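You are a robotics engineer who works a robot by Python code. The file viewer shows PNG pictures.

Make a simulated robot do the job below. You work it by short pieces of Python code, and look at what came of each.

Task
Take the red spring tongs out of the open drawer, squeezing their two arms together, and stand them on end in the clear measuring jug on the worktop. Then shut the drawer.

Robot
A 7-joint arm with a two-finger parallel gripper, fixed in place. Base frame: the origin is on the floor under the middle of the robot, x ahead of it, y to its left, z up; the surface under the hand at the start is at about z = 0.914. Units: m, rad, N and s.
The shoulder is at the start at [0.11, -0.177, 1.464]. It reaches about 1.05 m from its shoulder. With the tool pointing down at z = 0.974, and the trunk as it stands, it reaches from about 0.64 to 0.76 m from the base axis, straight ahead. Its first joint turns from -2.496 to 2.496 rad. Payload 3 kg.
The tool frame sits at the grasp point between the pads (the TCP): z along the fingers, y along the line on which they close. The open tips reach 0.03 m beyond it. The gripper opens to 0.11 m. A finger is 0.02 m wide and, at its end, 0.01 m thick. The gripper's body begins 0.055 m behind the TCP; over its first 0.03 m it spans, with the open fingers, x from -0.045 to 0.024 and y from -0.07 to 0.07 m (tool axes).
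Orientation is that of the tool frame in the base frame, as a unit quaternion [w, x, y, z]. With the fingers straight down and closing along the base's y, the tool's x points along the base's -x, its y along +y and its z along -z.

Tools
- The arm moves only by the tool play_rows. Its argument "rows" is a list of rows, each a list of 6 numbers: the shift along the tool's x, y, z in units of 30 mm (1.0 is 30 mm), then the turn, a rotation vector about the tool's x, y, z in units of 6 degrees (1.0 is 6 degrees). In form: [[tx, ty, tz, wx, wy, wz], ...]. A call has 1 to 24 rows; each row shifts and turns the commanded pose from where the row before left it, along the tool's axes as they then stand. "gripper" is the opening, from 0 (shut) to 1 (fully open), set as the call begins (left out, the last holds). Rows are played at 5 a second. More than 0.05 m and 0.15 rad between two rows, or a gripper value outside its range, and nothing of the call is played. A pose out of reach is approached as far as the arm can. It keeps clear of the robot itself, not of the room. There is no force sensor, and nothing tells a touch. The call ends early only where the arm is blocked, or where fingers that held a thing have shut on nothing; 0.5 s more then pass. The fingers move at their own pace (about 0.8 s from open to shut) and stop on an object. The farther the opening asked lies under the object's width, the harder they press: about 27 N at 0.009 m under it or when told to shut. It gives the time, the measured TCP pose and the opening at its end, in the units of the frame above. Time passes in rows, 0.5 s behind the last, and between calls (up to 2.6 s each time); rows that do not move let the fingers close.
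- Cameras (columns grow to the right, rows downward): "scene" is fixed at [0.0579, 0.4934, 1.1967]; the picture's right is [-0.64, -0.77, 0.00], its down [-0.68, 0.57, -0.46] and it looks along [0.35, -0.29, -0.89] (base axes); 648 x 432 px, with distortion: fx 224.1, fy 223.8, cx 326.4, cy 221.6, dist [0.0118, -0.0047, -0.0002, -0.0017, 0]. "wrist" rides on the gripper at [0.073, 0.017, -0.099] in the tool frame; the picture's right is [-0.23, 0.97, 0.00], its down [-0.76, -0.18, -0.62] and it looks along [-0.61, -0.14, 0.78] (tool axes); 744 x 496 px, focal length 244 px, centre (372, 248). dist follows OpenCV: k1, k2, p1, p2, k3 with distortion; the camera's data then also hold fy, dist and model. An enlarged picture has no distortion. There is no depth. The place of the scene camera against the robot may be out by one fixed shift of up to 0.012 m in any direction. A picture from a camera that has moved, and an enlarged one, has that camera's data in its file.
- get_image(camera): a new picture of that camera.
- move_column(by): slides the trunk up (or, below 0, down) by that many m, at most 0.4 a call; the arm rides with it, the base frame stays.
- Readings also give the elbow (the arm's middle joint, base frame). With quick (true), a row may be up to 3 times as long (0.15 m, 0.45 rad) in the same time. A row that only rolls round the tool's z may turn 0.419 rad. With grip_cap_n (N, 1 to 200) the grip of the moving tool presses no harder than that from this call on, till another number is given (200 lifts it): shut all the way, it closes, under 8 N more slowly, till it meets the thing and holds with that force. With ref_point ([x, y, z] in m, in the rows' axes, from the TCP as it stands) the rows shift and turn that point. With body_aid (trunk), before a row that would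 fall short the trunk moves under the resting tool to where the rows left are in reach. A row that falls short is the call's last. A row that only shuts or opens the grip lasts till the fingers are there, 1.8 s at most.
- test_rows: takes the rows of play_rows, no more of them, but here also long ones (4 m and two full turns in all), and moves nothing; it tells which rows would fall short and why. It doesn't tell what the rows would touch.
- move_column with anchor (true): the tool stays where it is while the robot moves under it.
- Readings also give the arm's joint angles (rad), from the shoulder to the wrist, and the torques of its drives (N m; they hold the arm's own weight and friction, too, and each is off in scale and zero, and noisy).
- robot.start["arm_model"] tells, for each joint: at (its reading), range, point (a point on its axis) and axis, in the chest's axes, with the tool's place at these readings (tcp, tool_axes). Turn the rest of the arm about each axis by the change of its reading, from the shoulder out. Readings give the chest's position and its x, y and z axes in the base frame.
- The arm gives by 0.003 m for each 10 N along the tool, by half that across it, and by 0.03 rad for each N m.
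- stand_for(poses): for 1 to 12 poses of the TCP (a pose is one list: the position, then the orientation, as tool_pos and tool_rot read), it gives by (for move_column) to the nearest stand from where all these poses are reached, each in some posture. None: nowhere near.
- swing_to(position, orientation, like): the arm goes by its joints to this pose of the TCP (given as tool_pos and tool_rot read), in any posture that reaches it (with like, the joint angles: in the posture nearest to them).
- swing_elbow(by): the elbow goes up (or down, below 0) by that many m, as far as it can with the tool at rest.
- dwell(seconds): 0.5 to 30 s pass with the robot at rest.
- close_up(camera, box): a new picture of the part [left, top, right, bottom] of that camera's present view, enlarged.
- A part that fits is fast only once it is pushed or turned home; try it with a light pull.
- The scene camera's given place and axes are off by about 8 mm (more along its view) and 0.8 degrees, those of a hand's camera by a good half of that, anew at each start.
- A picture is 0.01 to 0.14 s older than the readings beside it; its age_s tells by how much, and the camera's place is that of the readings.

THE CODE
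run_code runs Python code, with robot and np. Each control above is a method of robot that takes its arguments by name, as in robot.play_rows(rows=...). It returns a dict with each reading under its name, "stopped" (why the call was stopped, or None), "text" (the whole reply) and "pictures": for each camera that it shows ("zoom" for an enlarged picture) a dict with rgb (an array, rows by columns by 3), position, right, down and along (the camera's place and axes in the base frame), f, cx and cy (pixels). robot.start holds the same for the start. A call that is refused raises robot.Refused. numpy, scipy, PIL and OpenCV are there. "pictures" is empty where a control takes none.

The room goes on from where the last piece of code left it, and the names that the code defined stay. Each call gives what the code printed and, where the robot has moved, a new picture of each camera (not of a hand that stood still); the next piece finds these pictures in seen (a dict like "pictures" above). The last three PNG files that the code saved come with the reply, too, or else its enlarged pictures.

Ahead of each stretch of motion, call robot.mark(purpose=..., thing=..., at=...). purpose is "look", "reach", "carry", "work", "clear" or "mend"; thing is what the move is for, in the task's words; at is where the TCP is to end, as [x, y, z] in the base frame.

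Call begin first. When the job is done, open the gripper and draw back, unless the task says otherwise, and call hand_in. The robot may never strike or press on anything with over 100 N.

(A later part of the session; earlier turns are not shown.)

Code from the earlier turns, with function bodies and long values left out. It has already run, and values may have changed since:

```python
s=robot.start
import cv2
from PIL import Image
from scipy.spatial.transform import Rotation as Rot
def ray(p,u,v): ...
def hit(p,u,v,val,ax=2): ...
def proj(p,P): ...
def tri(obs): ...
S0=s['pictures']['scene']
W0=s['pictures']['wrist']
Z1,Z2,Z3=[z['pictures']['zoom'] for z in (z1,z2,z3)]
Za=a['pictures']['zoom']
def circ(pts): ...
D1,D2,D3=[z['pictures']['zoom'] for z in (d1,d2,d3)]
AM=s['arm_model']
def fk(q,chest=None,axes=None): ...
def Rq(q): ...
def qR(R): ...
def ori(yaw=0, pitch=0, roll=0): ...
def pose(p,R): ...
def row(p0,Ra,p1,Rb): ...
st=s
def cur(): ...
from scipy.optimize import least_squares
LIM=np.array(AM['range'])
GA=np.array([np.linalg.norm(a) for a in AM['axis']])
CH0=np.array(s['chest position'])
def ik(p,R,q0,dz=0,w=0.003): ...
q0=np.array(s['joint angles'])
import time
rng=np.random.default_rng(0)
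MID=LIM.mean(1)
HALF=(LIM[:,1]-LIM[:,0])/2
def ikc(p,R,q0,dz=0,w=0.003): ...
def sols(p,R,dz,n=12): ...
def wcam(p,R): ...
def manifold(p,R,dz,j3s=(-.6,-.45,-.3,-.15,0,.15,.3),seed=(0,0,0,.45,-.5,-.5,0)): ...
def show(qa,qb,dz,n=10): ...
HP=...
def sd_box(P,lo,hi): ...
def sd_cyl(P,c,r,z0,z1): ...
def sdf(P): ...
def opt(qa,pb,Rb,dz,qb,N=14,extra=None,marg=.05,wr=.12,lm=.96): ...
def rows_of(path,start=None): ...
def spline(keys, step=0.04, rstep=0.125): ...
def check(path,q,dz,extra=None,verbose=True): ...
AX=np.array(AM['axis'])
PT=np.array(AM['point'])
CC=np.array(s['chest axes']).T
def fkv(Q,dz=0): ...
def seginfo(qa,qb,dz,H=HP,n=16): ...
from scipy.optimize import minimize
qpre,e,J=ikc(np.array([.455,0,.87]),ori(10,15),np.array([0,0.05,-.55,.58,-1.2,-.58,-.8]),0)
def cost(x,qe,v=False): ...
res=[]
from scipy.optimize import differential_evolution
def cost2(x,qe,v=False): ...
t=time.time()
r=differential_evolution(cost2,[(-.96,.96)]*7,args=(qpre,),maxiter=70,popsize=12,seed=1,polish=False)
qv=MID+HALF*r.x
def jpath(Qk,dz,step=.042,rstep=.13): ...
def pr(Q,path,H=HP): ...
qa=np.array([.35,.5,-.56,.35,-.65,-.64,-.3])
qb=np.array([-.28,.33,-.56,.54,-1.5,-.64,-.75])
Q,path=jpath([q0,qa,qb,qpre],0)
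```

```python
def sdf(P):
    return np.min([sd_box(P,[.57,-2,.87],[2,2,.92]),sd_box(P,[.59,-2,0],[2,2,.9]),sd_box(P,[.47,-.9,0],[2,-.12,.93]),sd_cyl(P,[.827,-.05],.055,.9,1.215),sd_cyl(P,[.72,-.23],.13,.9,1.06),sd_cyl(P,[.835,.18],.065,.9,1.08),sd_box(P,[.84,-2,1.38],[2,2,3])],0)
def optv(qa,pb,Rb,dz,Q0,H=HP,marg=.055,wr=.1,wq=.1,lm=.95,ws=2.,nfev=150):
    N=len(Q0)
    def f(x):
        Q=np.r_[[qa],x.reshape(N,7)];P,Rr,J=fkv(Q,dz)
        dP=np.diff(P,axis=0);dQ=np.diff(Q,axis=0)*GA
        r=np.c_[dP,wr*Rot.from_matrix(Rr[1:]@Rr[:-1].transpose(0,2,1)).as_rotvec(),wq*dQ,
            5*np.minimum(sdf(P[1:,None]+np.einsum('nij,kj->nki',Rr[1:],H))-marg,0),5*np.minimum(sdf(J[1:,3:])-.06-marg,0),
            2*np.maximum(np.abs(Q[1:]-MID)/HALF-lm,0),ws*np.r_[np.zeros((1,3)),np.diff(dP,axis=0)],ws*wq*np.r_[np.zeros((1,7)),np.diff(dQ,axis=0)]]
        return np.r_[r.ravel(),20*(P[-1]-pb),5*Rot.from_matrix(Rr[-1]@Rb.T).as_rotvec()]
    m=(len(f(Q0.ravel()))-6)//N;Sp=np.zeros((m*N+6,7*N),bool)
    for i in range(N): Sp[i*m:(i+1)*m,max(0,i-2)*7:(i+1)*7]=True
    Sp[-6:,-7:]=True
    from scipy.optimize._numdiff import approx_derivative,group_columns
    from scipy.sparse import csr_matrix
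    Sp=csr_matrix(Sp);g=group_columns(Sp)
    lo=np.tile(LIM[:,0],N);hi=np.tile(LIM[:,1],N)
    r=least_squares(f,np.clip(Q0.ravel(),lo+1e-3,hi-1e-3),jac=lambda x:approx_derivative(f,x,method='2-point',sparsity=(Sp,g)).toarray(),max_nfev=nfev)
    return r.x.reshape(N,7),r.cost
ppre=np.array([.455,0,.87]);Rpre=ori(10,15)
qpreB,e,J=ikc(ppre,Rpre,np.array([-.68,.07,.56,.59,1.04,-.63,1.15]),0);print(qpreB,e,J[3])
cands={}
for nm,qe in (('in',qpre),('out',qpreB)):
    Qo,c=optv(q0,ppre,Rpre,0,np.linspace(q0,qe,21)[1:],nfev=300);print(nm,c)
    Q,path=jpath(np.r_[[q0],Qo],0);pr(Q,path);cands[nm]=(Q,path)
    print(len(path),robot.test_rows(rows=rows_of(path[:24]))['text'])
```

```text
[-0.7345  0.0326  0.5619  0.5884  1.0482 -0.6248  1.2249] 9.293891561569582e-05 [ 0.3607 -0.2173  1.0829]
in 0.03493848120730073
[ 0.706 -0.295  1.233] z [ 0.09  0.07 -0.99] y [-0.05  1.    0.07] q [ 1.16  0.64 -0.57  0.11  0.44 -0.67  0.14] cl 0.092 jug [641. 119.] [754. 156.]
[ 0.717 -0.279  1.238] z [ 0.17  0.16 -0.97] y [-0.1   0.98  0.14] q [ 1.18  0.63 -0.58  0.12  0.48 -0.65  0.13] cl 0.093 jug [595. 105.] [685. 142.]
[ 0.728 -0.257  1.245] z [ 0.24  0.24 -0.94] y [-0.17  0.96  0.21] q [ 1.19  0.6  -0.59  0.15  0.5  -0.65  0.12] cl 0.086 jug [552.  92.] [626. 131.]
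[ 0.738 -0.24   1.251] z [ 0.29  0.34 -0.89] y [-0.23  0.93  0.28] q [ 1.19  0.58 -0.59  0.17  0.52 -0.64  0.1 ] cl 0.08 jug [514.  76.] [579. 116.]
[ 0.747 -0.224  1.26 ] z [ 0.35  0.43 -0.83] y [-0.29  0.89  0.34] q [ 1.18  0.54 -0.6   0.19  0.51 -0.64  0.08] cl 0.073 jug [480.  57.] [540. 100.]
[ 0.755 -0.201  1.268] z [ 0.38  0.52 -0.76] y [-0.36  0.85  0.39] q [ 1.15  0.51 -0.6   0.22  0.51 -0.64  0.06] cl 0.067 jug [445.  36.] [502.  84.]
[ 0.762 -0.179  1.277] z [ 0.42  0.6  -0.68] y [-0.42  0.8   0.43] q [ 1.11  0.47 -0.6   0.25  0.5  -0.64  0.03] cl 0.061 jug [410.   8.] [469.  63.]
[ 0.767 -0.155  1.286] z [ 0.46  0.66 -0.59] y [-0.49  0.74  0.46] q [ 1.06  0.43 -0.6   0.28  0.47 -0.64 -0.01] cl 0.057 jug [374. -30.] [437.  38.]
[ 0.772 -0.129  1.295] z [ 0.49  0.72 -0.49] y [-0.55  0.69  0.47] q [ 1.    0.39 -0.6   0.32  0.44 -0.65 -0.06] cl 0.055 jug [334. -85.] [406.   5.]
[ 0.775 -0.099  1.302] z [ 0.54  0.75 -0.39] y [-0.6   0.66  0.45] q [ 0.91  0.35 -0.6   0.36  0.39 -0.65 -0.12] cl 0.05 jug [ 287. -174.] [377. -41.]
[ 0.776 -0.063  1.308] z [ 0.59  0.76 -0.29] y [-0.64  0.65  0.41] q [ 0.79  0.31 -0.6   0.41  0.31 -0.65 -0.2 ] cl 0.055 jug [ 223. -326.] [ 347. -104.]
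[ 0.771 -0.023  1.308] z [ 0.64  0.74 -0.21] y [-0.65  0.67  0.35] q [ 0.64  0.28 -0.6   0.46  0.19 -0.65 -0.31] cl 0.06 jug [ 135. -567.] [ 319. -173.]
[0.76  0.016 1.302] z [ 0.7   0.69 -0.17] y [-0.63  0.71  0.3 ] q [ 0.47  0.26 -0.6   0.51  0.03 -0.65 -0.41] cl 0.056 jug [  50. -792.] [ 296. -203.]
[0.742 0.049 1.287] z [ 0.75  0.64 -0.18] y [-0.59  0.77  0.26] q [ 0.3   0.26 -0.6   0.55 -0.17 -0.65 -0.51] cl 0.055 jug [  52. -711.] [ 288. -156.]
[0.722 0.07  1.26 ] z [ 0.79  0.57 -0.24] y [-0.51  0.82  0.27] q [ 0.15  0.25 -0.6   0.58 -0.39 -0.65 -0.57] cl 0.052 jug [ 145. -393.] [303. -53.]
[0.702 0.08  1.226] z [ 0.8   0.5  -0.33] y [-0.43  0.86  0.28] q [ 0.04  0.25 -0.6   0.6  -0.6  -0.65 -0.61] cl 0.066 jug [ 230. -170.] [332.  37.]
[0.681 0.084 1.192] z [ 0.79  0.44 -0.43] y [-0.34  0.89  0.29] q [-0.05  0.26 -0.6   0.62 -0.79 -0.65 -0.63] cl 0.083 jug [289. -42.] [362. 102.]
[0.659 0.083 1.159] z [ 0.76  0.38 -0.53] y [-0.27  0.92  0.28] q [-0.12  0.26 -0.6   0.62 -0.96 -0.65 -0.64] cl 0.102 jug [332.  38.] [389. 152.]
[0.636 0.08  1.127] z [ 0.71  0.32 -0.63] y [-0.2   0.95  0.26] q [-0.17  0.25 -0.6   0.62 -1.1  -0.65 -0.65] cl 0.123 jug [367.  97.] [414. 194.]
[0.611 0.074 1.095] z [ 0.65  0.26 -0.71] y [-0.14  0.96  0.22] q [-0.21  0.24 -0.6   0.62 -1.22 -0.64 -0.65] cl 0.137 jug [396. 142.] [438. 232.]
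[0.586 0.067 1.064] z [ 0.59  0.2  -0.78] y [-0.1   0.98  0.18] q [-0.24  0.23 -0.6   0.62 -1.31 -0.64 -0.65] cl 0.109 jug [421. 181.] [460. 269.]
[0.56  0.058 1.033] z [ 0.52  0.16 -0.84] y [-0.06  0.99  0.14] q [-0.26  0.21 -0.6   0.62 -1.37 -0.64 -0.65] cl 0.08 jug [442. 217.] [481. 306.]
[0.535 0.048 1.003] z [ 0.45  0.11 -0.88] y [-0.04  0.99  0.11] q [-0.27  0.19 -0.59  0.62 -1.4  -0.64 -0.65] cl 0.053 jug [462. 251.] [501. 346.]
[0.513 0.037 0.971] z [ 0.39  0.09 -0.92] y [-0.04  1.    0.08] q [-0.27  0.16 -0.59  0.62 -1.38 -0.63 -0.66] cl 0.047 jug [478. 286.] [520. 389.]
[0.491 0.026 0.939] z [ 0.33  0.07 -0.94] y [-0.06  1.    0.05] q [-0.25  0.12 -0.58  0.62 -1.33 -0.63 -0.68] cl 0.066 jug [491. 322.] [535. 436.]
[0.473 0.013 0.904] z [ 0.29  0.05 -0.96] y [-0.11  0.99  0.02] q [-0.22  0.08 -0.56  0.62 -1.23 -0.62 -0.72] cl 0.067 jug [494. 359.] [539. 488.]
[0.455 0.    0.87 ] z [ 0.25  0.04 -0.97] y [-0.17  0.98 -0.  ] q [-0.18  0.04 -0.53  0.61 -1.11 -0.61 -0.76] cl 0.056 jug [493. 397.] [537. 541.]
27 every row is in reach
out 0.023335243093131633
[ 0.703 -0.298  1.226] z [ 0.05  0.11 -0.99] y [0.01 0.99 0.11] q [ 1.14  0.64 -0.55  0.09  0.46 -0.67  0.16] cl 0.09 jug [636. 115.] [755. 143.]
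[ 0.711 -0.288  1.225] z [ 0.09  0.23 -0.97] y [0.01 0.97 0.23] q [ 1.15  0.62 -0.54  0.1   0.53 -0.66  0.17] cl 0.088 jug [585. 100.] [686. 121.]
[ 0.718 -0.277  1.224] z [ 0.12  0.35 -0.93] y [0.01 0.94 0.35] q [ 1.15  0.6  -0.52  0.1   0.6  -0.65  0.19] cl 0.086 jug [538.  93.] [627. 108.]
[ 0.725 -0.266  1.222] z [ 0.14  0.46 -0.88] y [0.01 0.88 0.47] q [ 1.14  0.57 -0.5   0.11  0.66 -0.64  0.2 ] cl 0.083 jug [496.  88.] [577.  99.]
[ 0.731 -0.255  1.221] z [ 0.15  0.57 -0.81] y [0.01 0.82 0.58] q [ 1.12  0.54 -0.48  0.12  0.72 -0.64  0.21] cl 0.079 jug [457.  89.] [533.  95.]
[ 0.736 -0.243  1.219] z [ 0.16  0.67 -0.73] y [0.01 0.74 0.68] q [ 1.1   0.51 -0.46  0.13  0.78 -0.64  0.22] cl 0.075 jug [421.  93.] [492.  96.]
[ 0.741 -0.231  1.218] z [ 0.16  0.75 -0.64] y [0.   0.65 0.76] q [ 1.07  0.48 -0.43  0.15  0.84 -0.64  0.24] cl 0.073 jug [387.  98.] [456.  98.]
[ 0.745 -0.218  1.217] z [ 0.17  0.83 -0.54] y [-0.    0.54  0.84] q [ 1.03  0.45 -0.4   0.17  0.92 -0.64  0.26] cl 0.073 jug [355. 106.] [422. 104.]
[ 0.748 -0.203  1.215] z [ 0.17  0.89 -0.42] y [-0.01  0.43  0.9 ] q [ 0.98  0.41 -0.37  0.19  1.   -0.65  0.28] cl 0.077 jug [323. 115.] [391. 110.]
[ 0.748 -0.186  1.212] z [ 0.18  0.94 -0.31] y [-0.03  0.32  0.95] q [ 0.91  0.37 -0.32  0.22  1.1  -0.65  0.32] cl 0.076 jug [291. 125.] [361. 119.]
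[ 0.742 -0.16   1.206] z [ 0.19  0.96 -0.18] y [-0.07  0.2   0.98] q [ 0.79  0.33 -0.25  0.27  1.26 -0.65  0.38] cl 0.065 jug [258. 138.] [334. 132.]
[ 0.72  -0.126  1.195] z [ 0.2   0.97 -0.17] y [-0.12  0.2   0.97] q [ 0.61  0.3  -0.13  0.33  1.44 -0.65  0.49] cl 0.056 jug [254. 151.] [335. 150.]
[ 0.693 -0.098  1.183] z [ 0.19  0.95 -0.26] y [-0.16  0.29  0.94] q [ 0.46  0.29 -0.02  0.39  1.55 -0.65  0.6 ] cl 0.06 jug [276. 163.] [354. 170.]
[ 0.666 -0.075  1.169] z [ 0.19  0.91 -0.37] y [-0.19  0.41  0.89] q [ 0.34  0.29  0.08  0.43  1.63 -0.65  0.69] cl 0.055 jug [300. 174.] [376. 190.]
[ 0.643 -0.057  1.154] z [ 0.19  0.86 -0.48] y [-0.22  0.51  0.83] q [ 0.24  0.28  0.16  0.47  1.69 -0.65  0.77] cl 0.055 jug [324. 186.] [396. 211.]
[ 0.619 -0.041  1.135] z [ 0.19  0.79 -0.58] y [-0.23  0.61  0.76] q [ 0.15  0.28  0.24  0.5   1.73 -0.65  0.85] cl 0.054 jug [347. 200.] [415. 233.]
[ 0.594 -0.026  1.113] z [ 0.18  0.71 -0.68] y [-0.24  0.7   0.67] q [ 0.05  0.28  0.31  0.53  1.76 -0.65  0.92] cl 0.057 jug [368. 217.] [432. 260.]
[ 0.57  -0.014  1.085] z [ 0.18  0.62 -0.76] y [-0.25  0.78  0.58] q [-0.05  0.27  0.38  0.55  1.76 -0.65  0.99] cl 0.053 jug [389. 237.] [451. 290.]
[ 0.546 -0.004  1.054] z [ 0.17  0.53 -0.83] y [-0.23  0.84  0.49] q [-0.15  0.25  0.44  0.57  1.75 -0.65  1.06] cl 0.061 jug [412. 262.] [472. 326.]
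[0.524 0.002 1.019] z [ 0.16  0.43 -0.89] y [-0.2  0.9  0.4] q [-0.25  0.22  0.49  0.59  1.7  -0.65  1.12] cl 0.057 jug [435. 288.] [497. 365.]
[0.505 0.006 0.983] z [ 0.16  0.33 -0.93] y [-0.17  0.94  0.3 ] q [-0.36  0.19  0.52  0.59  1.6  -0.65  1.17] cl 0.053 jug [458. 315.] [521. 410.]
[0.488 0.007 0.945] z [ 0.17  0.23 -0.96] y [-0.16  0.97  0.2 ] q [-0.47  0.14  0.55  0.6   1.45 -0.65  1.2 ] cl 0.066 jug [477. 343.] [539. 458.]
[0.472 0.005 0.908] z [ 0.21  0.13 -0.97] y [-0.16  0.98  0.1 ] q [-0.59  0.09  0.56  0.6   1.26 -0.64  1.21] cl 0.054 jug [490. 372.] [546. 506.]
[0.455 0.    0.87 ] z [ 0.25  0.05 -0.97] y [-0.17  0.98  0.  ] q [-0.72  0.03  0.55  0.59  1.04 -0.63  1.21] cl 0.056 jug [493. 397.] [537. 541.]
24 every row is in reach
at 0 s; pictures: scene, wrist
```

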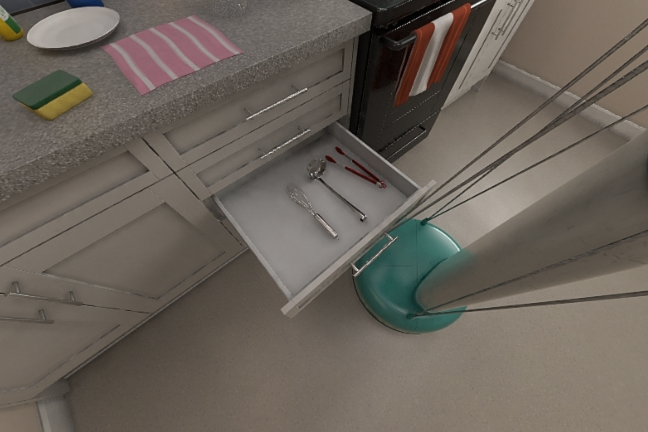

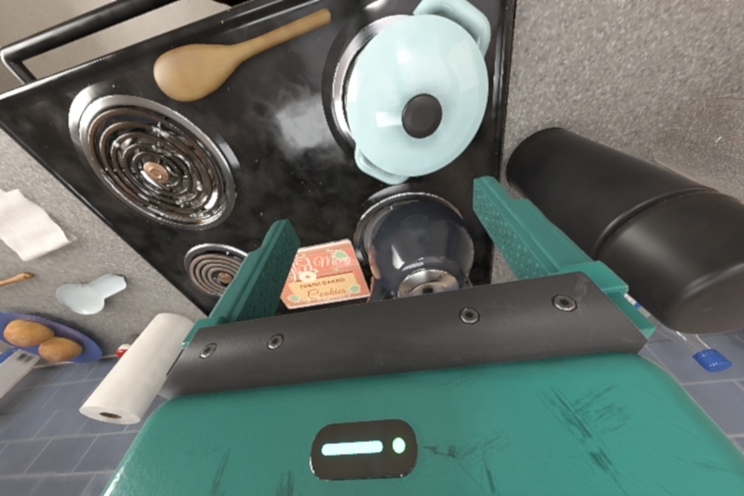

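```python
print('oven handle end',hit(S0,397,46,-.14,1),hit(S0,397,46,-.17,1),'door corner',hit(D1,535,222,-.115,1),'towel low',hit(S0,394,105,-.19,1))
def sdf(P):
    return np.min([sd_box(P,[.57,-2,.87],[2,2,.92]),sd_box(P,[.62,-2,0],[2,2,.9]),sd_box(P,[.585,.12,.6],[2,.33,.9]),sd_box(P,[.48,-.9,.55],[2,-.13,.86]),sd_box(P,[.53,-.9,0],[2,-.105,.93]),sd_cyl(P,[.827,-.05],.055,.9,1.215),sd_cyl(P,[.72,-.23],.13,.9,1.06),sd_cyl(P,[.835,.18],.065,.9,1.05)],0)
Rg=ori(10,15);tg=Rg.T@np.array([np.cos(.17),np.sin(.17),0])
HT=np.r_[HP,[[0,0,.02]+tg*k for k in(-.19,-.1,.11)]]
for nm,qe in (('in',qpre),('out',qpreB)):
    qj,e,J=ikc(np.array([.8,.165,1.3]),ori(22,90),np.array([-.4,.57,0,.34,0,-.5,0]),-.3);print(nm,qj,e)
    Qo,c=optv(qe,np.array([.8,.165,1.3]),ori(22,90),-.3,np.linspace(qe,qj,21)[1:],H=HT,marg=.04,nfev=300);print(c)
    Q,path=jpath(np.r_[[qe],Qo],-.3,.07,.2);pr(Q,path,HT)
for P,o in [([.16,.1,.56],(0,0)),([.16,.36,.56],(0,0)),([.14,.22,.51],(0,0)),([.14,.22,.51],(90,0)),([.6,.02,.54],(0,50))]:
    print(P,o,robot.stand_for(poses=[pose(P,ori(*o))])['text'])
    for q,J in sols(P,ori(*o),-.3): print('   ',q.round(2),'j3',J[2].round(2),'el',J[3].round(2))
```

```text
oven handle end [ 0.501  -0.14    0.8515] [ 0.522  -0.17    0.8351] door corner [ 0.5513 -0.115   0.8638] towel low [ 0.4866 -0.19    0.6527]
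in [-0.4752  0.5879  0.0302  0.3373 -0.0317 -0.5137 -0.0107] 4.793818384185927e-05
0.027161870087661476
[0.452 0.023 0.613] z [ 0.37 -0.1  -0.92] y [-0.13  0.98 -0.16] q [-0.44  0.09 -0.51  0.62 -1.36 -0.6  -0.63] cl 0.052 jug [511. 623.] [547. 906.]
[0.447 0.044 0.661] z [ 0.51 -0.21 -0.84] y [-0.05  0.96 -0.27] q [-0.67  0.14 -0.46  0.62 -1.56 -0.58 -0.51] cl 0.057 jug [472. 495.] [470. 643.]
[0.441 0.064 0.713] z [ 0.64 -0.26 -0.72] y [ 0.05  0.95 -0.3 ] q [-0.86  0.18 -0.4   0.62 -1.7  -0.57 -0.41] cl 0.061 jug [464. 399.] [455. 495.]
[0.436 0.082 0.767] z [ 0.76 -0.28 -0.59] y [ 0.14  0.95 -0.27] q [-1.02  0.22 -0.34  0.62 -1.79 -0.55 -0.33] cl 0.058 jug [469. 323.] [461. 399.]
[0.438 0.101 0.828] z [ 0.84 -0.28 -0.47] y [ 0.22  0.96 -0.18] q [-1.12  0.26 -0.28  0.62 -1.83 -0.54 -0.29] cl 0.038 jug [475. 253.] [471. 326.]
[0.46  0.118 0.89 ] z [ 0.88 -0.26 -0.39] y [ 0.25  0.96 -0.08] q [-1.14  0.31 -0.22  0.61 -1.8  -0.56 -0.28] cl 0.054 jug [474. 198.] [476. 278.]
[0.493 0.133 0.948] z [ 0.9  -0.23 -0.36] y [ 0.24  0.97 -0.01] q [-1.1   0.35 -0.18  0.59 -1.72 -0.58 -0.29] cl 0.039 jug [460. 153.] [469. 243.]
[0.533 0.144 1.002] z [ 0.92 -0.19 -0.34] y [0.21 0.98 0.03] q [-1.03  0.39 -0.15  0.56 -1.59 -0.6  -0.29] cl 0.073 jug [438. 110.] [454. 214.]
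[0.576 0.153 1.054] z [ 0.94 -0.14 -0.32] y [0.16 0.99 0.05] q [-0.95  0.43 -0.13  0.54 -1.44 -0.62 -0.27] cl 0.053 jug [409.  59.] [432. 184.]
[0.621 0.159 1.105] z [ 0.96 -0.08 -0.28] y [0.1  0.99 0.06] q [-0.86  0.46 -0.12  0.51 -1.25 -0.64 -0.23] cl 0.032 jug [371. -17.] [406. 146.]
[0.667 0.165 1.154] z [ 0.98 -0.   -0.22] y [0.01 1.   0.05] q [-0.76  0.49 -0.1   0.48 -1.03 -0.64 -0.17] cl 0.062 jug [ 313. -162.] [373.  89.]
[0.714 0.168 1.203] z [ 0.98  0.09 -0.15] y [-0.08  1.    0.03] q [-0.64  0.52 -0.1   0.45 -0.77 -0.62 -0.11] cl 0.097 jug [ 185. -578.] [329. -13.]
[0.761 0.168 1.253] z [ 0.97  0.21 -0.08] y [-0.21  0.98  0.01] q [-0.5   0.55 -0.09  0.4  -0.47 -0.59 -0.04] cl 0.058 jug [ -7736. -30830.] [ 241. -292.]
[0.8   0.165 1.3  ] z [0.93 0.37 0.  ] y [-0.37  0.93 -0.  ] q [-0.33  0.59 -0.08  0.34 -0.11 -0.52  0.03] cl 0.066 jug [ 640. 1222.] [ -549. -3283.]
out [-0.4752  0.5879  0.0302  0.3373 -0.0317 -0.5137 -0.0107] 4.793818384185927e-05
0.03212049418024739
[0.454 0.019 0.579] z [ 0.36  0.04 -0.93] y [-0.31  0.95 -0.08] q [-0.83  0.02  0.57  0.6   0.94 -0.63  1.19] cl 0.055 jug [474. 652.] [511. 954.]
[0.454 0.041 0.59 ] z [ 0.46  0.05 -0.89] y [-0.42  0.89 -0.17] q [-0.94  0.01  0.59  0.61  0.82 -0.63  1.14] cl 0.039 jug [389. 560.] [385. 745.]
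[0.453 0.064 0.606] z [ 0.56  0.09 -0.82] y [-0.5   0.82 -0.26] q [-1.05 -0.01  0.6   0.62  0.68 -0.64  1.09] cl 0.035 jug [332. 488.] [313. 616.]
[0.457 0.093 0.628] z [ 0.67  0.14 -0.73] y [-0.54  0.76 -0.36] q [-1.16 -0.02  0.6   0.62  0.49 -0.64  1.03] cl 0.042 jug [297. 419.] [274. 514.]
[0.463 0.122 0.662] z [ 0.78  0.21 -0.6 ] y [-0.53  0.73 -0.43] q [-1.26 -0.03  0.6   0.62  0.29 -0.65  0.98] cl 0.047 jug [280. 353.] [259. 429.]
[0.47  0.15  0.707] z [ 0.85  0.28 -0.44] y [-0.49  0.73 -0.48] q [-1.32 -0.03  0.59  0.62  0.07 -0.65  0.9 ] cl 0.053 jug [274. 291.] [258. 358.]
[0.476 0.174 0.763] z [ 0.91  0.32 -0.27] y [-0.41  0.76 -0.51] q [-1.38 -0.02  0.57  0.62 -0.15 -0.65  0.81] cl 0.056 jug [275. 229.] [263. 296.]
[0.482 0.195 0.826] z [ 0.95  0.31 -0.1 ] y [-0.32  0.81 -0.5 ] q [-1.42  0.01  0.55  0.61 -0.33 -0.65  0.69] cl 0.044 jug [283. 167.] [275. 241.]
[0.492 0.21  0.89 ] z [0.97 0.24 0.03] y [-0.21  0.87 -0.45] q [-1.45  0.06  0.53  0.6  -0.47 -0.65  0.57] cl 0.037 jug [297. 106.] [294. 196.]
[0.51  0.219 0.953] z [0.99 0.14 0.07] y [-0.1   0.93 -0.36] q [-1.47  0.14  0.51  0.57 -0.54 -0.65  0.45] cl 0.039 jug [315.  55.] [317. 167.]
[0.536 0.223 1.014] z [1.   0.04 0.03] y [-0.03  0.97 -0.25] q [-1.46  0.23  0.49  0.54 -0.56 -0.65  0.32] cl 0.036 jug [325.  14.] [335. 151.]
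[0.568 0.222 1.072] z [ 1.    0.01 -0.07] y [-0.02  0.99 -0.14] q [-1.43  0.33  0.46  0.5  -0.52 -0.65  0.21] cl 0.044 jug [319. -18.] [341. 140.]
[0.607 0.216 1.126] z [ 0.98  0.05 -0.18] y [-0.06  1.   -0.05] q [-1.36  0.43  0.43  0.46 -0.44 -0.65  0.11] cl 0.04 jug [290. -56.] [332. 126.]
[0.652 0.207 1.173] z [ 0.97  0.12 -0.19] y [-0.13  0.99 -0.  ] q [-1.24  0.49  0.38  0.43 -0.35 -0.62  0.03] cl 0.078 jug [ 233. -180.] [307.  80.]
[0.701 0.195 1.216] z [ 0.97  0.2  -0.15] y [-0.2   0.98  0.01] q [-1.09  0.54  0.33  0.4  -0.24 -0.59 -0.02] cl 0.115 jug [  95. -550.] [269. -14.]
[0.751 0.182 1.258] z [ 0.96  0.28 -0.09] y [-0.28  0.96  0.01] q [-0.91  0.57  0.26  0.35 -0.11 -0.54 -0.06] cl 0.07 jug [-1963. -6815.] [ 192. -260.]
[0.8   0.165 1.3  ] z [0.93 0.37 0.  ] y [-0.37  0.93  0.  ] q [-0.67  0.6   0.17  0.3   0.05 -0.48 -0.09] cl 0.066 jug [ 640. 1222.] [ -550. -3284.]
[0.16, 0.1, 0.56] (0, 0) by: -0.1
    [ 1.46 -0.19 -0.06 -0.22  0.1   0.48 -1.54] j3 [ 0.15 -0.21  0.91] el [ 0.17 -0.1   0.68]
    [-1.52  0.02  0.58  0.62  1.35 -0.64  2.41] j3 [ 0.08 -0.07  0.89] el [ 0.32 -0.04  0.79]
    [-1.92 -0.11  0.39  0.4  -2.36  0.42 -1.2 ] j3 [ 0.06 -0.13  0.9 ] el [ 0.24 -0.1   0.71]
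[0.16, 0.36, 0.56] (0, 0) by: -0.3
    [-1.05  0.44 -0.3  -0.12 -0.19 -0.29  1.75] j3 [0.19 0.03 0.98] el [0.17 0.29 0.96]
    [-1.99  0.2   0.32  0.06 -2.52  0.35 -1.89] j3 [ 0.01 -0.04  0.91] el [0.09 0.16 0.76]
    [-0.5   0.16 -0.46 -0.03  2.06  0.31 -1.27] j3 [ 0.23 -0.07  0.9 ] el [0.22 0.16 0.78]
    [-1.96  0.2   0.47  0.27  0.77 -0.62  1.57] j3 [ 0.01 -0.03  0.91] el [0.16 0.15 0.8 ]
[0.14, 0.22, 0.51] (0, 0) by: -0.2
    [-1.84  0.05  0.49  0.46  1.03 -0.62  2.06] j3 [ 0.05 -0.07  0.89] el [0.24 0.04 0.75]
    [-0.54 -0.12 -0.44  0.27  2.05  0.31 -2.14] j3 [ 0.15 -0.12  0.9 ] el [0.03 0.04 0.73]
    [-1.42  0.4   0.02 -0.26  0.06 -0.06  1.33] j3 [0.11 0.04 0.97] el [0.16 0.29 0.91]
    [ 0.46 -0.39 -0.53  0.08 -2.75 -0.37  1.46] j3 [ 0.12 -0.14  0.96] el [0.13 0.1  0.88]
    [-2.04  0.01  0.33  0.24 -2.39  0.38 -1.49] j3 [ 0.03 -0.1   0.89] el [0.16 0.01 0.69]
    [ 0.53 -0.18 -0.35 -0.05  0.71  0.33 -1.37] j3 [ 0.16 -0.17  0.91] el [0.18 0.01 0.72]
[0.14, 0.22, 0.51] (90, 0) by: -0.2
    [ 0.51 -0.18 -0.53 -0.23 -2.28 -0.58  0.51] j3 [ 0.16 -0.17  0.91] el [0.24 0.05 0.78]
    [ 0.46 -0.39 -0.53  0.08 -2.75 -0.37 -0.11] j3 [ 0.12 -0.14  0.96] el [0.13 0.1  0.88]
    [-1.84  0.05  0.49  0.46  1.03 -0.61  0.49] j3 [ 0.05 -0.07  0.89] el [0.24 0.04 0.76]
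    [-0.41 -0.16 -0.46  0.26  1.89  0.28  2.54] j3 [ 0.14 -0.13  0.9 ] el [0.02 0.05 0.75]
[0.6, 0.02, 0.54] (0, 50) by: -0.3
    [ 1.44 -0.33 -0.35  0.05  2.4  -0.22  1.71] j3 [ 0.14 -0.18  0.94] el [ 0.29 -0.01  0.8 ]
    [-0.96  0.01  0.34  0.46 -0.07 -0.47  1.1 ] j3 [ 0.14 -0.07  0.89] el [ 0.3  -0.13  0.69]
    [-1.69  0.04  0.63 -0.09  1.98 -0.13 -0.54] j3 [ 0.06 -0.06  0.89] el [0.3  0.01 0.82]
    [ 1.39 -0.15 -0.45  0.   -0.16  0.14 -1.64] j3 [ 0.15 -0.22  0.9 ] el [ 0.34 -0.15  0.74]
    [-1.7  -0.05  0.44  0.   -2.2   0.01 -2.32] j3 [ 0.07 -0.1   0.89] el [ 0.26 -0.06  0.73]
    [-1.47  0.21  0.43 -0.05 -0.49 -0.04  1.53] j3 [ 0.09 -0.    0.91] el [0.3 0.1 0.8]
    [ 0.56  0.21 -0.42 -0.14  0.58  0.27 -0.95] j3 [ 0.27 -0.24  0.91] el [ 0.49 -0.15  0.79]
    [ 0.44 -0.11 -0.63  0.21 -2.36 -0.13  0.98] j3 [ 0.18 -0.17  0.9 ] el [0.29 0.04 0.81]
    [ 0.05 -0.01 -0.2   0.28  2.3   0.1  -2.67] j3 [ 0.21 -0.15  0.89] el [ 0.25 -0.05  0.65]
    [-1.7   0.07  0.59  0.03  0.64 -0.16  0.82] j3 [ 0.06 -0.06  0.89] el [0.29 0.03 0.81]
at 0 s; pictures: scene, wrist
```

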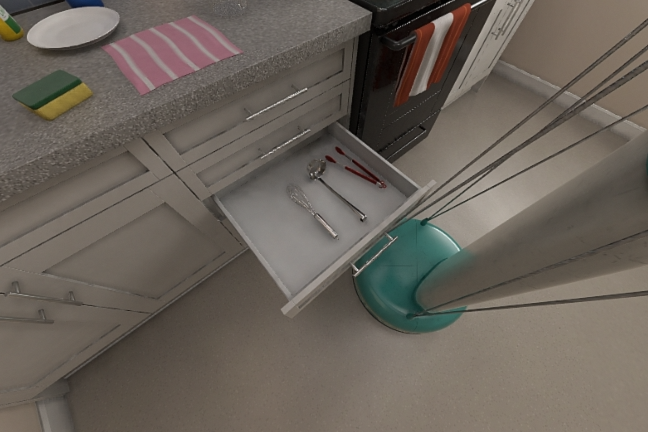

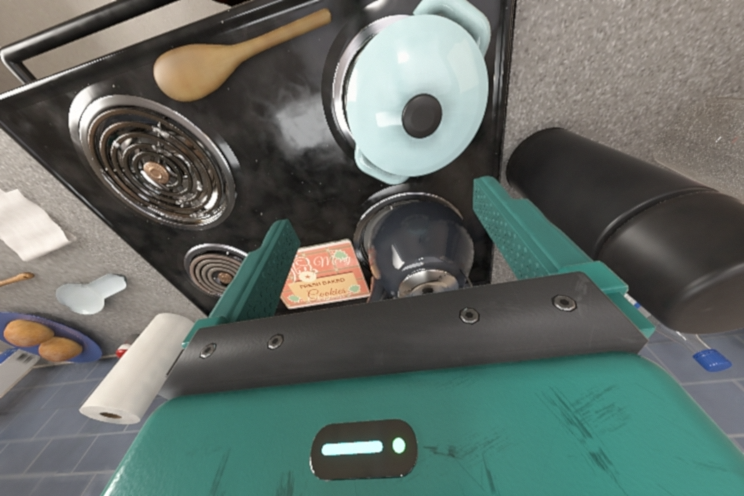

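```python
def ring(c,r,z,n=40): return [np.array([c[0]+r*np.cos(a),c[1]+r*np.sin(a),z]) for a in np.linspace(0,2*np.pi,n)]
def overlay(p,curves,name,sc=1.5):
    im=cv2.resize(np.ascontiguousarray(p['rgb']),None,fx=sc,fy=sc,interpolation=cv2.INTER_CUBIC)
    cols=[(255,0,0),(0,255,0),(255,255,0),(0,120,255),(255,0,255)]
    for i,c in enumerate(curves):
        pts=np.array([proj(p,P) for P in c])*sc
        if len(pts)==1: cv2.circle(im,tuple(int(x) for x in pts[0]),3,cols[i%5],1)
        else: cv2.polylines(im,[pts.round().astype(np.int32)],False,cols[i%5],1,cv2.LINE_AA)
    Image.fromarray(im).save(name)
overlay(W0,[ring([.827,-.05],.053,z) for z in(.914,1.15,1.2,1.215)]+[ring([.835,.18],.05,.914)],'ov.png')
```

```text
at 0 s; pictures: ov.png
```

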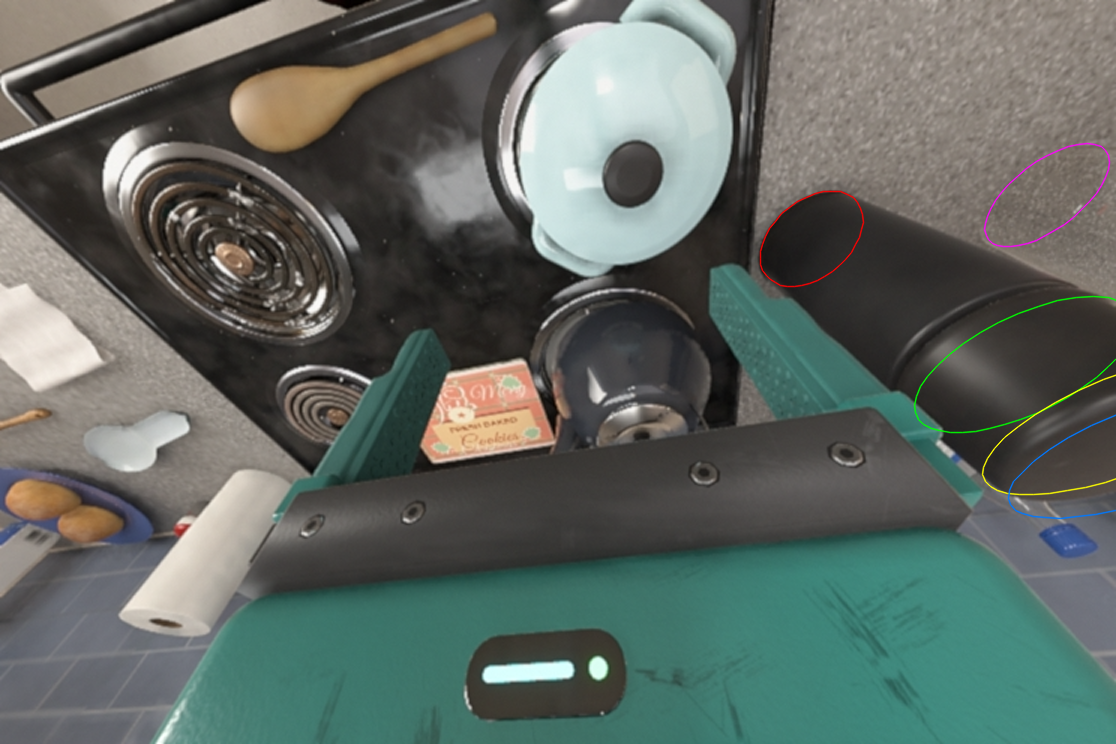

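```python
def play(path,**k):
    global st
    st=robot.play_rows(rows=rows_of(path),**k);print(st['text']);return st
Qin,pin=cands['in']
robot.mark(purpose='reach',thing='red spring tongs',at=[.49,0,.49])
play(pin[:19])
W1=robot.get_image(camera='wrist')['pictures']['wrist']
J1=robot.close_up(camera='wrist',box=[270,60,510,220])['pictures']['zoom']
```

```text
time_s: 5.0
tool_pos: [0.6313, 0.0851, 1.1277]
tool_rot: [0.402, -0.039, 0.901, 0.161]
finger_gap: 0.1101
joint angles: [-0.496, 0.162, -0.372, 0.599, -0.74, -0.592, -0.164]
joint torques: [-0.02, 16.79, -2.31, 1.33, 0.61, 0.67, 0.05]
elbow: [0.2974, 0.0545, 1.1328]
joints allow a turn about the tool's z of: [3.316, -4.014]
trunk travel left (down, up): [-0.771, 0.119]
chest position: [0.0017, -0.0013, 1.3792]
chest axes: [[1.0, 0.0, -0.0012], [0.0, 1.0, 0.0005], [0.0012, -0.0005, 1.0]]
at 5 s; pictures: scene, wrist, 037_zoom.png
```

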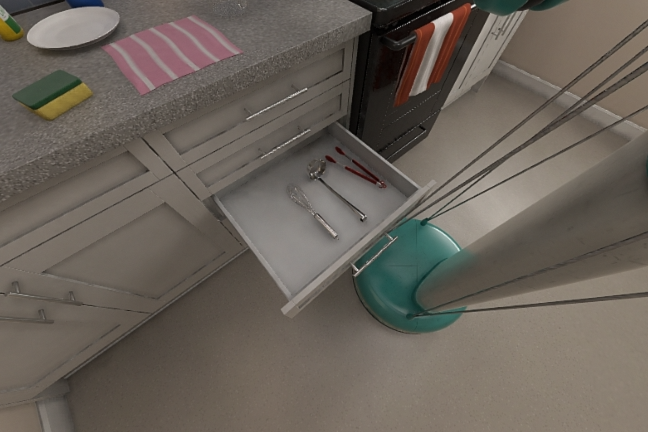

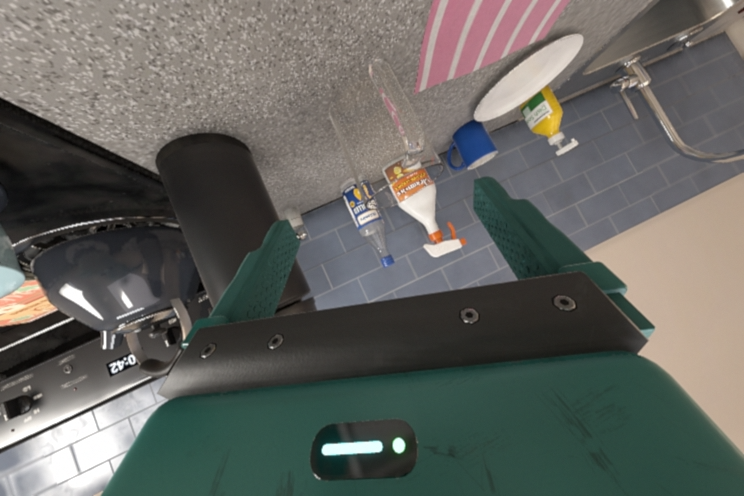

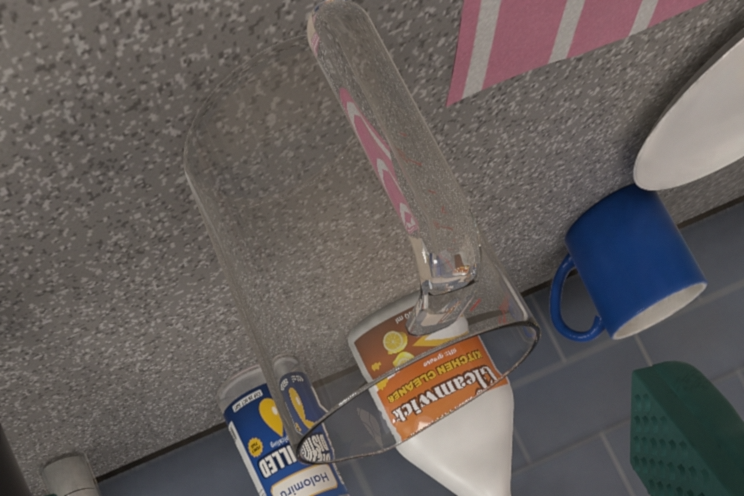

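```python
print('towel corner',tri([(J1,447,107),(Z2,53,57)]))
base=np.array([hit(J1,u,v,.914) for u,v in [(185,160),(192,122),(215,88),(250,60),(300,37)]]);print('foot',circ(base))
rimpx=[(297,452),(312,428),(360,391),(410,362),(470,334),(520,322),(537,332),(525,356),(500,378),(395,445),(350,458),(315,463)]
for h in (1.04,1.05,1.06,1.07):
    print(h,circ(np.array([hit(J1,u,v,h) for u,v in rimpx])))
print('handle low',tri([(J1,335,3),(Za,316,52)]))
for h in(1.03,1.045): print('handle top',hit(J1,440,315,h),hit(J1,450,270,h))
overlay(J1,[ring([.835,.18],.05,.914),ring([.835,.18],.052,1.055)],'ov.png')
```

```text
towel corner (array([0.8717, 0.2731, 0.9121]), [0.00013271335281057233, 0.00013271335281060727])
foot (array([0.8345, 0.1764]), np.float64(0.04756939621122382))
1.04 (array([0.9077, 0.1993]), np.float64(0.07279941398533253))
1.05 (array([0.868 , 0.1869]), np.float64(0.06555569120072675))
1.06 (array([0.8282, 0.1745]), np.float64(0.058311968416123065))
1.07 (array([0.7884, 0.1621]), np.float64(0.05106824563150146))
handle low (array([0.7489, 0.1871, 0.9394]), [0.00091682684603393, 0.0009168268460338258])
handle top [0.8232 0.2005 1.03  ] [0.7813 0.1952 1.03  ]
handle top [0.7804 0.1834 1.045 ] [0.7442 0.1788 1.045 ]
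at 5 s; pictures: ov.png
```

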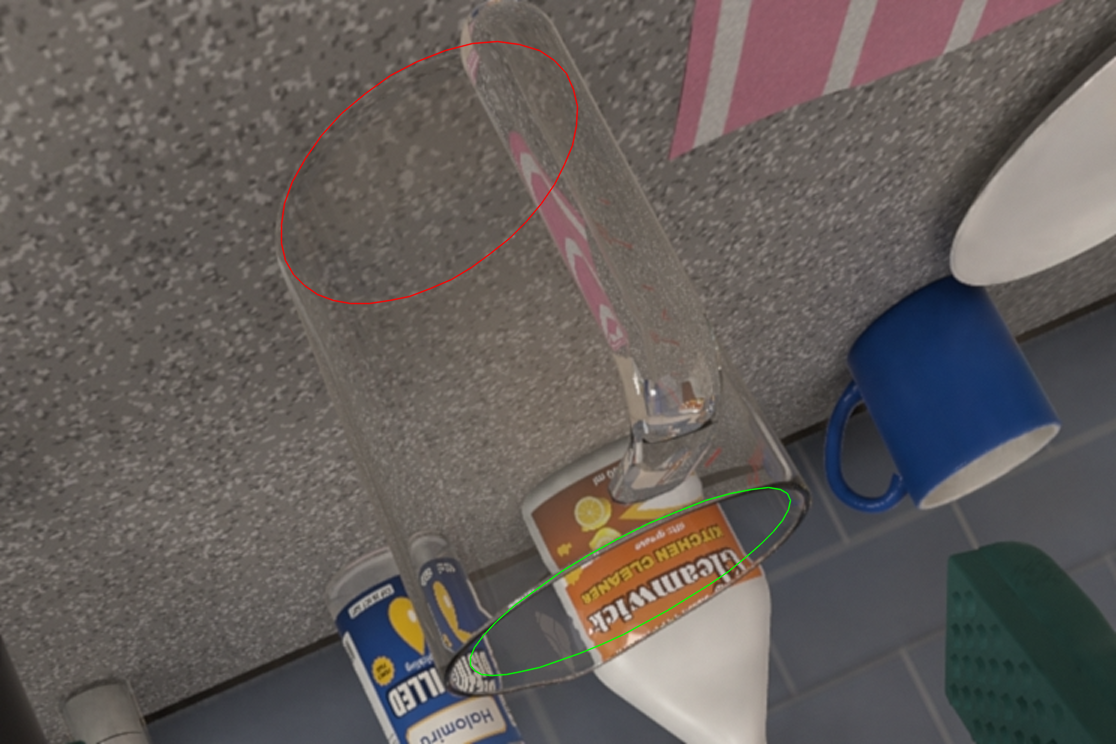

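```python
def sdf(P):
    return np.min([sd_box(P,[.57,-2,.87],[2,2,.92]),sd_box(P,[.62,-2,0],[2,2,.9]),sd_box(P,[.585,.12,.6],[2,.33,.9]),sd_box(P,[.48,-.9,.55],[2,-.13,.86]),sd_box(P,[.53,-.9,0],[2,-.105,.93]),sd_cyl(P,[.827,-.05],.055,.9,1.21),sd_cyl(P,[.72,-.23],.13,.9,1.06),sd_cyl(P,[.836,.177],.06,.9,1.06),sd_box(P,[.735,.17,.9],[.8,.2,1.05]),sd_box(P,[.17,-.1,.4],[.65,.55,.545]),sd_cyl(P,[0,0],.1,0,2)],0)
qn=np.array(st['joint angles'])
for P,o,dz in [([.42,-.018,.495],(10,12),-.2),([.42,-.018,.495],(10,12),-.27),([.41,-.015,.6],(10,12),-.2),([.41,-.015,.6],(10,12),-.27)]:
    print(P,o,dz);manifold(np.array(P),ori(*o),dz,j3s=(-.6,-.45,-.3,0))
for P,o,dz in [([.82,.17,1.29],(25,75,180),-.2),([.85,.18,1.12],(25,65,180),-.2),([.85,.18,1.12],(10,65,180),-.2),([.85,.18,1.12],(45,65,180),-.2)]:
    print(P,o,dz)
    for q,J in sols(P,ori(*o),dz,20): print('   ',q.round(2),'el',J[3].round(2))
```

```text
[0.42, -0.018, 0.495] (10, 12) -0.2
    0.027 [ 0.83 -0.2  -0.59  0.29 -1.4  -0.24 -0.55] el [0.32 0.   0.91]
    0.0 [ 0.35 -0.11 -0.45  0.42 -0.74 -0.38 -0.66] el [0.23 0.03 0.83]
    0.0 [ 0.   -0.06 -0.3   0.47 -0.52 -0.48 -0.35] el [0.19 0.   0.78]
    0.0 [-0.42 -0.03 -0.    0.49 -0.05 -0.56  0.24] el [ 0.19 -0.11  0.73]
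[0.42, -0.018, 0.495] (10, 12) -0.27
    0.0 [ 0.33 -0.13 -0.6   0.49 -0.91 -0.4  -0.94] el [0.25 0.06 0.83]
    0.0 [ 0.03 -0.07 -0.45  0.54 -0.76 -0.52 -0.64] el [0.2  0.06 0.76]
    0.0 [-0.17 -0.05 -0.3   0.56 -0.57 -0.6  -0.38] el [0.17 0.01 0.71]
    0.0 [-0.42 -0.04 -0.    0.58 -0.06 -0.66  0.22] el [ 0.18 -0.11  0.66]
[0.41, -0.015, 0.6] (10, 12) -0.2
    0.0 [ 0.11 -0.09 -0.6   0.56 -0.95 -0.48 -0.89] el [0.22 0.09 0.9 ]
    0.0 [-0.12 -0.05 -0.45  0.59 -0.83 -0.58 -0.65] el [0.18 0.07 0.83]
    0.0 [-0.27 -0.03 -0.3   0.6  -0.64 -0.65 -0.39] el [0.16 0.02 0.78]
    0.015 [-0.45 -0.05 -0.    0.61 -0.07 -0.68  0.23] el [ 0.17 -0.11  0.73]
[0.41, -0.015, 0.6] (10, 12) -0.27
    0.0 [-0.16  0.01 -0.6   0.64 -1.22 -0.59 -0.93] el [0.21 0.12 0.83]
    0.006 [-0.31  0.04 -0.45  0.65 -1.13 -0.68 -0.74] el [0.2  0.1  0.77]
    0.033 [-0.45  0.   -0.31  0.65 -0.85 -0.68 -0.42] el [0.16 0.05 0.71]
    0.06 [-0.5  -0.05 -0.    0.65 -0.13 -0.68  0.24] el [ 0.16 -0.11  0.66]
[0.82, 0.17, 1.29] (25, 75, 180) -0.2
    [-0.81  0.59  0.3   0.24  0.18 -0.47  2.94] el [0.48 0.05 1.21]
    [ 0.14  0.59 -0.41  0.27 -0.2  -0.51 -2.93] el [ 0.52 -0.01  1.2 ]
[0.85, 0.18, 1.12] (25, 65, 180) -0.2
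    [ 0.17  0.5  -0.38 -0.01  2.68  0.12  0.45] el [ 0.55 -0.04  1.12]
    [-0.82  0.54  0.25 -0.07 -2.65  0.07 -0.55] el [0.48 0.09 1.16]
[0.85, 0.18, 1.12] (10, 65, 180) -0.2
    [ 0.01  0.5  -0.28  0.01  2.41  0.19  0.78] el [ 0.55 -0.01  1.12]
    [ 0.07  0.54 -0.47  0.16 -0.63 -0.43 -2.56] el [0.5  0.04 1.15]
    [-0.72  0.49  0.17  0.27 -0.18 -0.48 -2.99] el [0.49 0.09 1.1 ]
[0.85, 0.18, 1.12] (45, 65, 180) -0.2
    [ 0.09  0.48 -0.28  0.28  0.27 -0.49  2.91] el [ 0.57 -0.05  1.1 ]
    [-0.62  0.55  0.3   0.13  0.7  -0.42  2.46] el [ 0.53 -0.02  1.17]
    [-0.58  0.52  0.12 -0.01 -2.34  0.19 -0.9 ] el [0.52 0.06 1.14]
    [ 0.09  0.59 -0.4  -0.12 -2.04  0.05 -1.  ] el [0.52 0.01 1.21]
at 5 s; pictures: none, as the robot has not moved
```

```python
DZ=-.25
Rg=ori(10,12);tg=Rg.T@np.array([np.cos(.17),np.sin(.17),0])
HT=np.r_[HP,[[0,0,.02]+tg*k for k in(-.11,.1,.19)]]
qe,e,J=ikc(np.array([.40,-.01,.6]),Rg,np.array([0,-.05,-.5,.6,-.9,-.55,-.7]),DZ);print(qe,e)
for oo,seed in (((10,75,180),[.07,.54,-.47,.16,-.63,-.43,-2.56]),((45,75,180),[-.62,.55,.3,.13,.7,-.42,2.46])):
    qj,e,J=ikc(np.array([.82,.172,1.28]),ori(*oo),np.array(seed),DZ);print(qj,e)
    Qo,c=optv(qe,np.array([.82,.172,1.28]),ori(*oo),DZ,np.linspace(qe,qj,21)[1:],H=HT,marg=.04,nfev=300);print(c)
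    Q,path=jpath(np.r_[[qe],Qo],DZ,.07,.25);pr(Q,path,HT)
print('way in')
Qo,c=optv(qn,np.array([.405,-.015,.62-DZ]),Rg,0,np.linspace(qn,qe,11)[1:],marg=.05)
Q,path=jpath(np.r_[[qn],Qo],0);pr(Q,path);path[-1]=(np.array([.405,-.015,.62-DZ]),Rg)
print(robot.test_rows(rows=rows_of(path+[(np.array([.42,-.018,.495-DZ]),Rg)]))['text'])
pin2=path
```

```text
[-0.2025 -0.0087 -0.5417  0.6325 -1.0902 -0.6025 -0.8144] 0.00011883396650569177
[-0.1587  0.6197 -0.2778  0.2314 -0.4518 -0.5159 -2.8231] 7.184802199225892e-05
0.03550632691678336
[0.394 0.004 0.607] z [ 0.16  0.01 -0.99] y [-0.39  0.92 -0.05] q [-0.27  0.01 -0.55  0.62 -1.2  -0.62 -0.98] cl 0.029 jug [459. 755.] [ 513. 1284.]
[0.393 0.018 0.622] z [ 0.15 -0.02 -0.99] y [-0.59  0.8  -0.11] q [-0.35  0.04 -0.55  0.62 -1.31 -0.62 -1.15] cl 0.038 jug [327. 747.] [ 276. 1281.]
[0.395 0.038 0.644] z [ 0.18 -0.05 -0.98] y [-0.75  0.64 -0.16] q [-0.43  0.07 -0.56  0.62 -1.42 -0.63 -1.33] cl 0.055 jug [201. 700.] [  43. 1202.]
[0.402 0.062 0.675] z [ 0.25 -0.05 -0.97] y [-0.86  0.45 -0.24] q [-0.53  0.11 -0.57  0.62 -1.53 -0.62 -1.52] cl 0.084 jug [101. 602.] [-131. 1002.]
[0.415 0.088 0.717] z [ 0.36 -0.05 -0.93] y [-0.9   0.26 -0.36] q [-0.63  0.16 -0.57  0.62 -1.63 -0.61 -1.71] cl 0.101 jug [ 50. 469.] [-206.  741.]
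[0.431 0.117 0.769] z [ 0.49 -0.02 -0.87] y [-0.87  0.07 -0.49] q [-0.72  0.22 -0.56  0.62 -1.72 -0.6  -1.88] cl 0.087 jug [ 53. 329.] [-186.  488.]
[0.45  0.144 0.827] z [ 0.62  0.02 -0.78] y [-0.78 -0.07 -0.62] q [-0.78  0.27 -0.55  0.62 -1.76 -0.58 -2.04] cl 0.062 jug [103. 217.] [-97. 301.]
[0.471 0.166 0.885] z [ 0.73  0.06 -0.68] y [-0.67 -0.16 -0.73] q [-0.82  0.32 -0.52  0.62 -1.76 -0.57 -2.17] cl 0.038 jug [169. 141.] [  0. 185.]
[0.498 0.185 0.943] z [ 0.8   0.11 -0.59] y [-0.56 -0.23 -0.79] q [-0.81  0.35 -0.5   0.6  -1.71 -0.58 -2.27] cl 0.055 jug [236.  89.] [ 82. 110.]
[0.533 0.197 0.998] z [ 0.84  0.14 -0.53] y [-0.46 -0.32 -0.83] q [-0.75  0.38 -0.47  0.58 -1.61 -0.6  -2.34] cl 0.041 jug [306.  59.] [156.  59.]
[0.574 0.207 1.049] z [ 0.87  0.16 -0.47] y [-0.37 -0.42 -0.83] q [-0.68  0.41 -0.44  0.55 -1.47 -0.62 -2.39] cl 0.045 jug [380.  54.] [238.  30.]
[0.619 0.213 1.098] z [ 0.89  0.17 -0.42] y [-0.27 -0.55 -0.79] q [-0.59  0.44 -0.41  0.51 -1.31 -0.64 -2.42] cl 0.071 jug [449.  81.] [327.  35.]
[0.665 0.216 1.146] z [ 0.91  0.17 -0.39] y [-0.19 -0.67 -0.71] q [-0.5   0.47 -0.37  0.46 -1.12 -0.65 -2.45] cl 0.068 jug [498. 133.] [408.  78.]
[0.712 0.214 1.192] z [ 0.92  0.16 -0.37] y [-0.1 -0.8 -0.6] q [-0.41  0.51 -0.33  0.4  -0.9  -0.64 -2.47] cl 0.095 jug [519. 200.] [462. 148.]
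[0.758 0.204 1.234] z [ 0.93  0.17 -0.34] y [ 0.01 -0.91 -0.42] q [-0.32  0.55 -0.29  0.34 -0.68 -0.62 -2.55] cl 0.084 jug [504. 270.] [473. 229.]
[0.794 0.188 1.263] z [ 0.94  0.17 -0.3 ] y [ 0.1  -0.97 -0.22] q [-0.25  0.59 -0.27  0.29 -0.53 -0.57 -2.68] cl 0.018 jug [465. 323.] [447. 292.]
[0.82  0.172 1.281] z [ 0.95  0.17 -0.26] y [ 0.17 -0.98 -0.  ] q [-0.2   0.61 -0.25  0.24 -0.45 -0.52 -2.86] cl 0.026 jug [414. 361.] [404. 334.]
[-0.4278  0.6264  0.1489  0.1929  0.59   -0.4893  2.7801] 8.684935665185476e-05
0.0412115134727486
[0.389 0.015 0.63 ] z [ 0.19 -0.09 -0.98] y [ 0.04  1.   -0.08] q [-0.44  0.06 -0.52  0.62 -1.37 -0.63 -0.44] cl 0.037 jug [652. 742.] [ 854. 1335.]
[0.392 0.036 0.663] z [ 0.27 -0.16 -0.95] y [ 0.26  0.96 -0.09] q [-0.62  0.1  -0.48  0.62 -1.52 -0.64 -0.14] cl 0.04 jug [687. 624.] [ 842. 1004.]
[0.4   0.053 0.698] z [ 0.37 -0.21 -0.9 ] y [ 0.44  0.9  -0.02] q [-0.76  0.14 -0.44  0.62 -1.62 -0.64  0.1 ] cl 0.046 jug [712. 499.] [842. 749.]
[0.411 0.068 0.733] z [ 0.48 -0.23 -0.85] y [0.58 0.81 0.11] q [-0.87  0.17 -0.38  0.62 -1.68 -0.65  0.31] cl 0.058 jug [732. 382.] [861. 568.]
[0.424 0.082 0.77 ] z [ 0.58 -0.23 -0.78] y [0.65 0.7  0.29] q [-0.96  0.2  -0.32  0.62 -1.71 -0.65  0.5 ] cl 0.047 jug [734. 269.] [875. 414.]
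[0.44  0.097 0.811] z [ 0.68 -0.22 -0.7 ] y [0.67 0.57 0.47] q [-1.03  0.23 -0.26  0.62 -1.7  -0.65  0.67] cl 0.035 jug [702. 161.] [861. 268.]
[0.461 0.111 0.859] z [ 0.77 -0.21 -0.6 ] y [0.62 0.43 0.65] q [-1.09  0.26 -0.19  0.62 -1.66 -0.65  0.83] cl 0.04 jug [630.  72.] [799. 138.]
[0.489 0.127 0.915] z [ 0.86 -0.19 -0.48] y [0.52 0.28 0.81] q [-1.12  0.28 -0.11  0.61 -1.56 -0.65  1.  ] cl 0.038 jug [521.  29.] [684.  54.]
[0.522 0.14  0.972] z [ 0.91 -0.16 -0.37] y [0.4  0.15 0.91] q [-1.12  0.31 -0.04  0.59 -1.42 -0.65  1.17] cl 0.044 jug [417.  34.] [565.  28.]
[0.559 0.154 1.027] z [ 0.95 -0.12 -0.27] y [0.28 0.02 0.96] q [-1.1   0.34  0.03  0.58 -1.24 -0.65  1.34] cl 0.041 jug [337.  74.] [465.  48.]
[0.602 0.165 1.078] z [ 0.98 -0.06 -0.2 ] y [ 0.19 -0.1   0.98] q [-1.05  0.36  0.08  0.56 -1.01 -0.65  1.54] cl 0.091 jug [285. 131.] [395.  91.]
[0.647 0.175 1.127] z [ 0.99  0.01 -0.16] y [ 0.16 -0.24  0.96] q [-0.98  0.4   0.12  0.53 -0.76 -0.65  1.75] cl 0.07 jug [258. 193.] [350. 146.]
[0.694 0.183 1.175] z [ 0.98  0.12 -0.17] y [ 0.2  -0.39  0.9 ] q [-0.89  0.44  0.15  0.5  -0.49 -0.65  1.97] cl 0.043 jug [255. 252.] [327. 205.]
[0.738 0.187 1.222] z [ 0.94  0.26 -0.22] y [ 0.32 -0.52  0.79] q [-0.78  0.5   0.16  0.45 -0.18 -0.64  2.2 ] cl 0.048 jug [272. 300.] [321. 259.]
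[0.773 0.185 1.256] z [ 0.88  0.4  -0.25] y [ 0.46 -0.61  0.64] q [-0.65  0.54  0.15  0.38  0.09 -0.62  2.4 ] cl 0.058 jug [298. 330.] [329. 297.]
[0.796 0.181 1.277] z [ 0.81  0.53 -0.27] y [ 0.59 -0.67  0.46] q [-0.53  0.58  0.14  0.32  0.3  -0.58  2.57] cl 0.043 jug [333. 349.] [349. 320.]
[0.81  0.177 1.283] z [ 0.74  0.62 -0.27] y [ 0.67 -0.7   0.24] q [-0.43  0.6   0.12  0.27  0.46 -0.54  2.71] cl 0.033 jug [375. 358.] [379. 331.]
[0.82  0.172 1.281] z [ 0.68  0.68 -0.26] y [ 0.71 -0.71  0.  ] q [-0.36  0.62  0.1   0.22  0.58 -0.5   2.85] cl 0.026 jug [420. 360.] [412. 333.]
way in
[0.555 0.156 1.013] z [ 0.69  0.24 -0.69] y [-0.15  0.97  0.18] q [-0.53  0.16 -0.41  0.61 -0.93 -0.59 -0.27] cl 0.062 jug [367. 210.] [399. 298.]
[0.53  0.131 0.997] z [ 0.65  0.16 -0.75] y [-0.12  0.99  0.1 ] q [-0.54  0.15 -0.45  0.62 -1.09 -0.59 -0.37] cl 0.05 jug [394. 228.] [419. 315.]
[0.507 0.109 0.977] z [ 0.58  0.1  -0.81] y [-0.12  0.99  0.04] q [-0.52  0.14 -0.49  0.62 -1.2  -0.59 -0.46] cl 0.049 jug [415. 256.] [436. 344.]
[0.487 0.086 0.953] z [ 0.5   0.06 -0.87] y [-0.13  0.99 -0.  ] q [-0.47  0.13 -0.53  0.62 -1.27 -0.59 -0.55] cl 0.061 jug [432. 289.] [451. 382.]
[0.468 0.062 0.93 ] z [ 0.4   0.03 -0.91] y [-0.15  0.99 -0.03] q [-0.41  0.1  -0.56  0.62 -1.3  -0.59 -0.63] cl 0.081 jug [446. 325.] [466. 428.]
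[0.449 0.037 0.907] z [ 0.32  0.02 -0.95] y [-0.17  0.98 -0.04] q [-0.33  0.08 -0.58  0.62 -1.3  -0.59 -0.72] cl 0.101 jug [459. 362.] [484. 479.]
[0.428 0.012 0.886] z [ 0.24  0.01 -0.97] y [-0.19  0.98 -0.03] q [-0.25  0.05 -0.6   0.62 -1.28 -0.59 -0.82] cl 0.084 jug [475. 397.] [507. 531.]
[ 0.406 -0.014  0.869] z [ 0.2   0.03 -0.98] y [-0.17  0.98 -0.  ] q [-0.17  0.01 -0.6   0.64 -1.22 -0.59 -0.93] cl 0.081 jug [497. 417.] [542. 560.]
every row is in reach
at 5 s; pictures: scene, wrist
```

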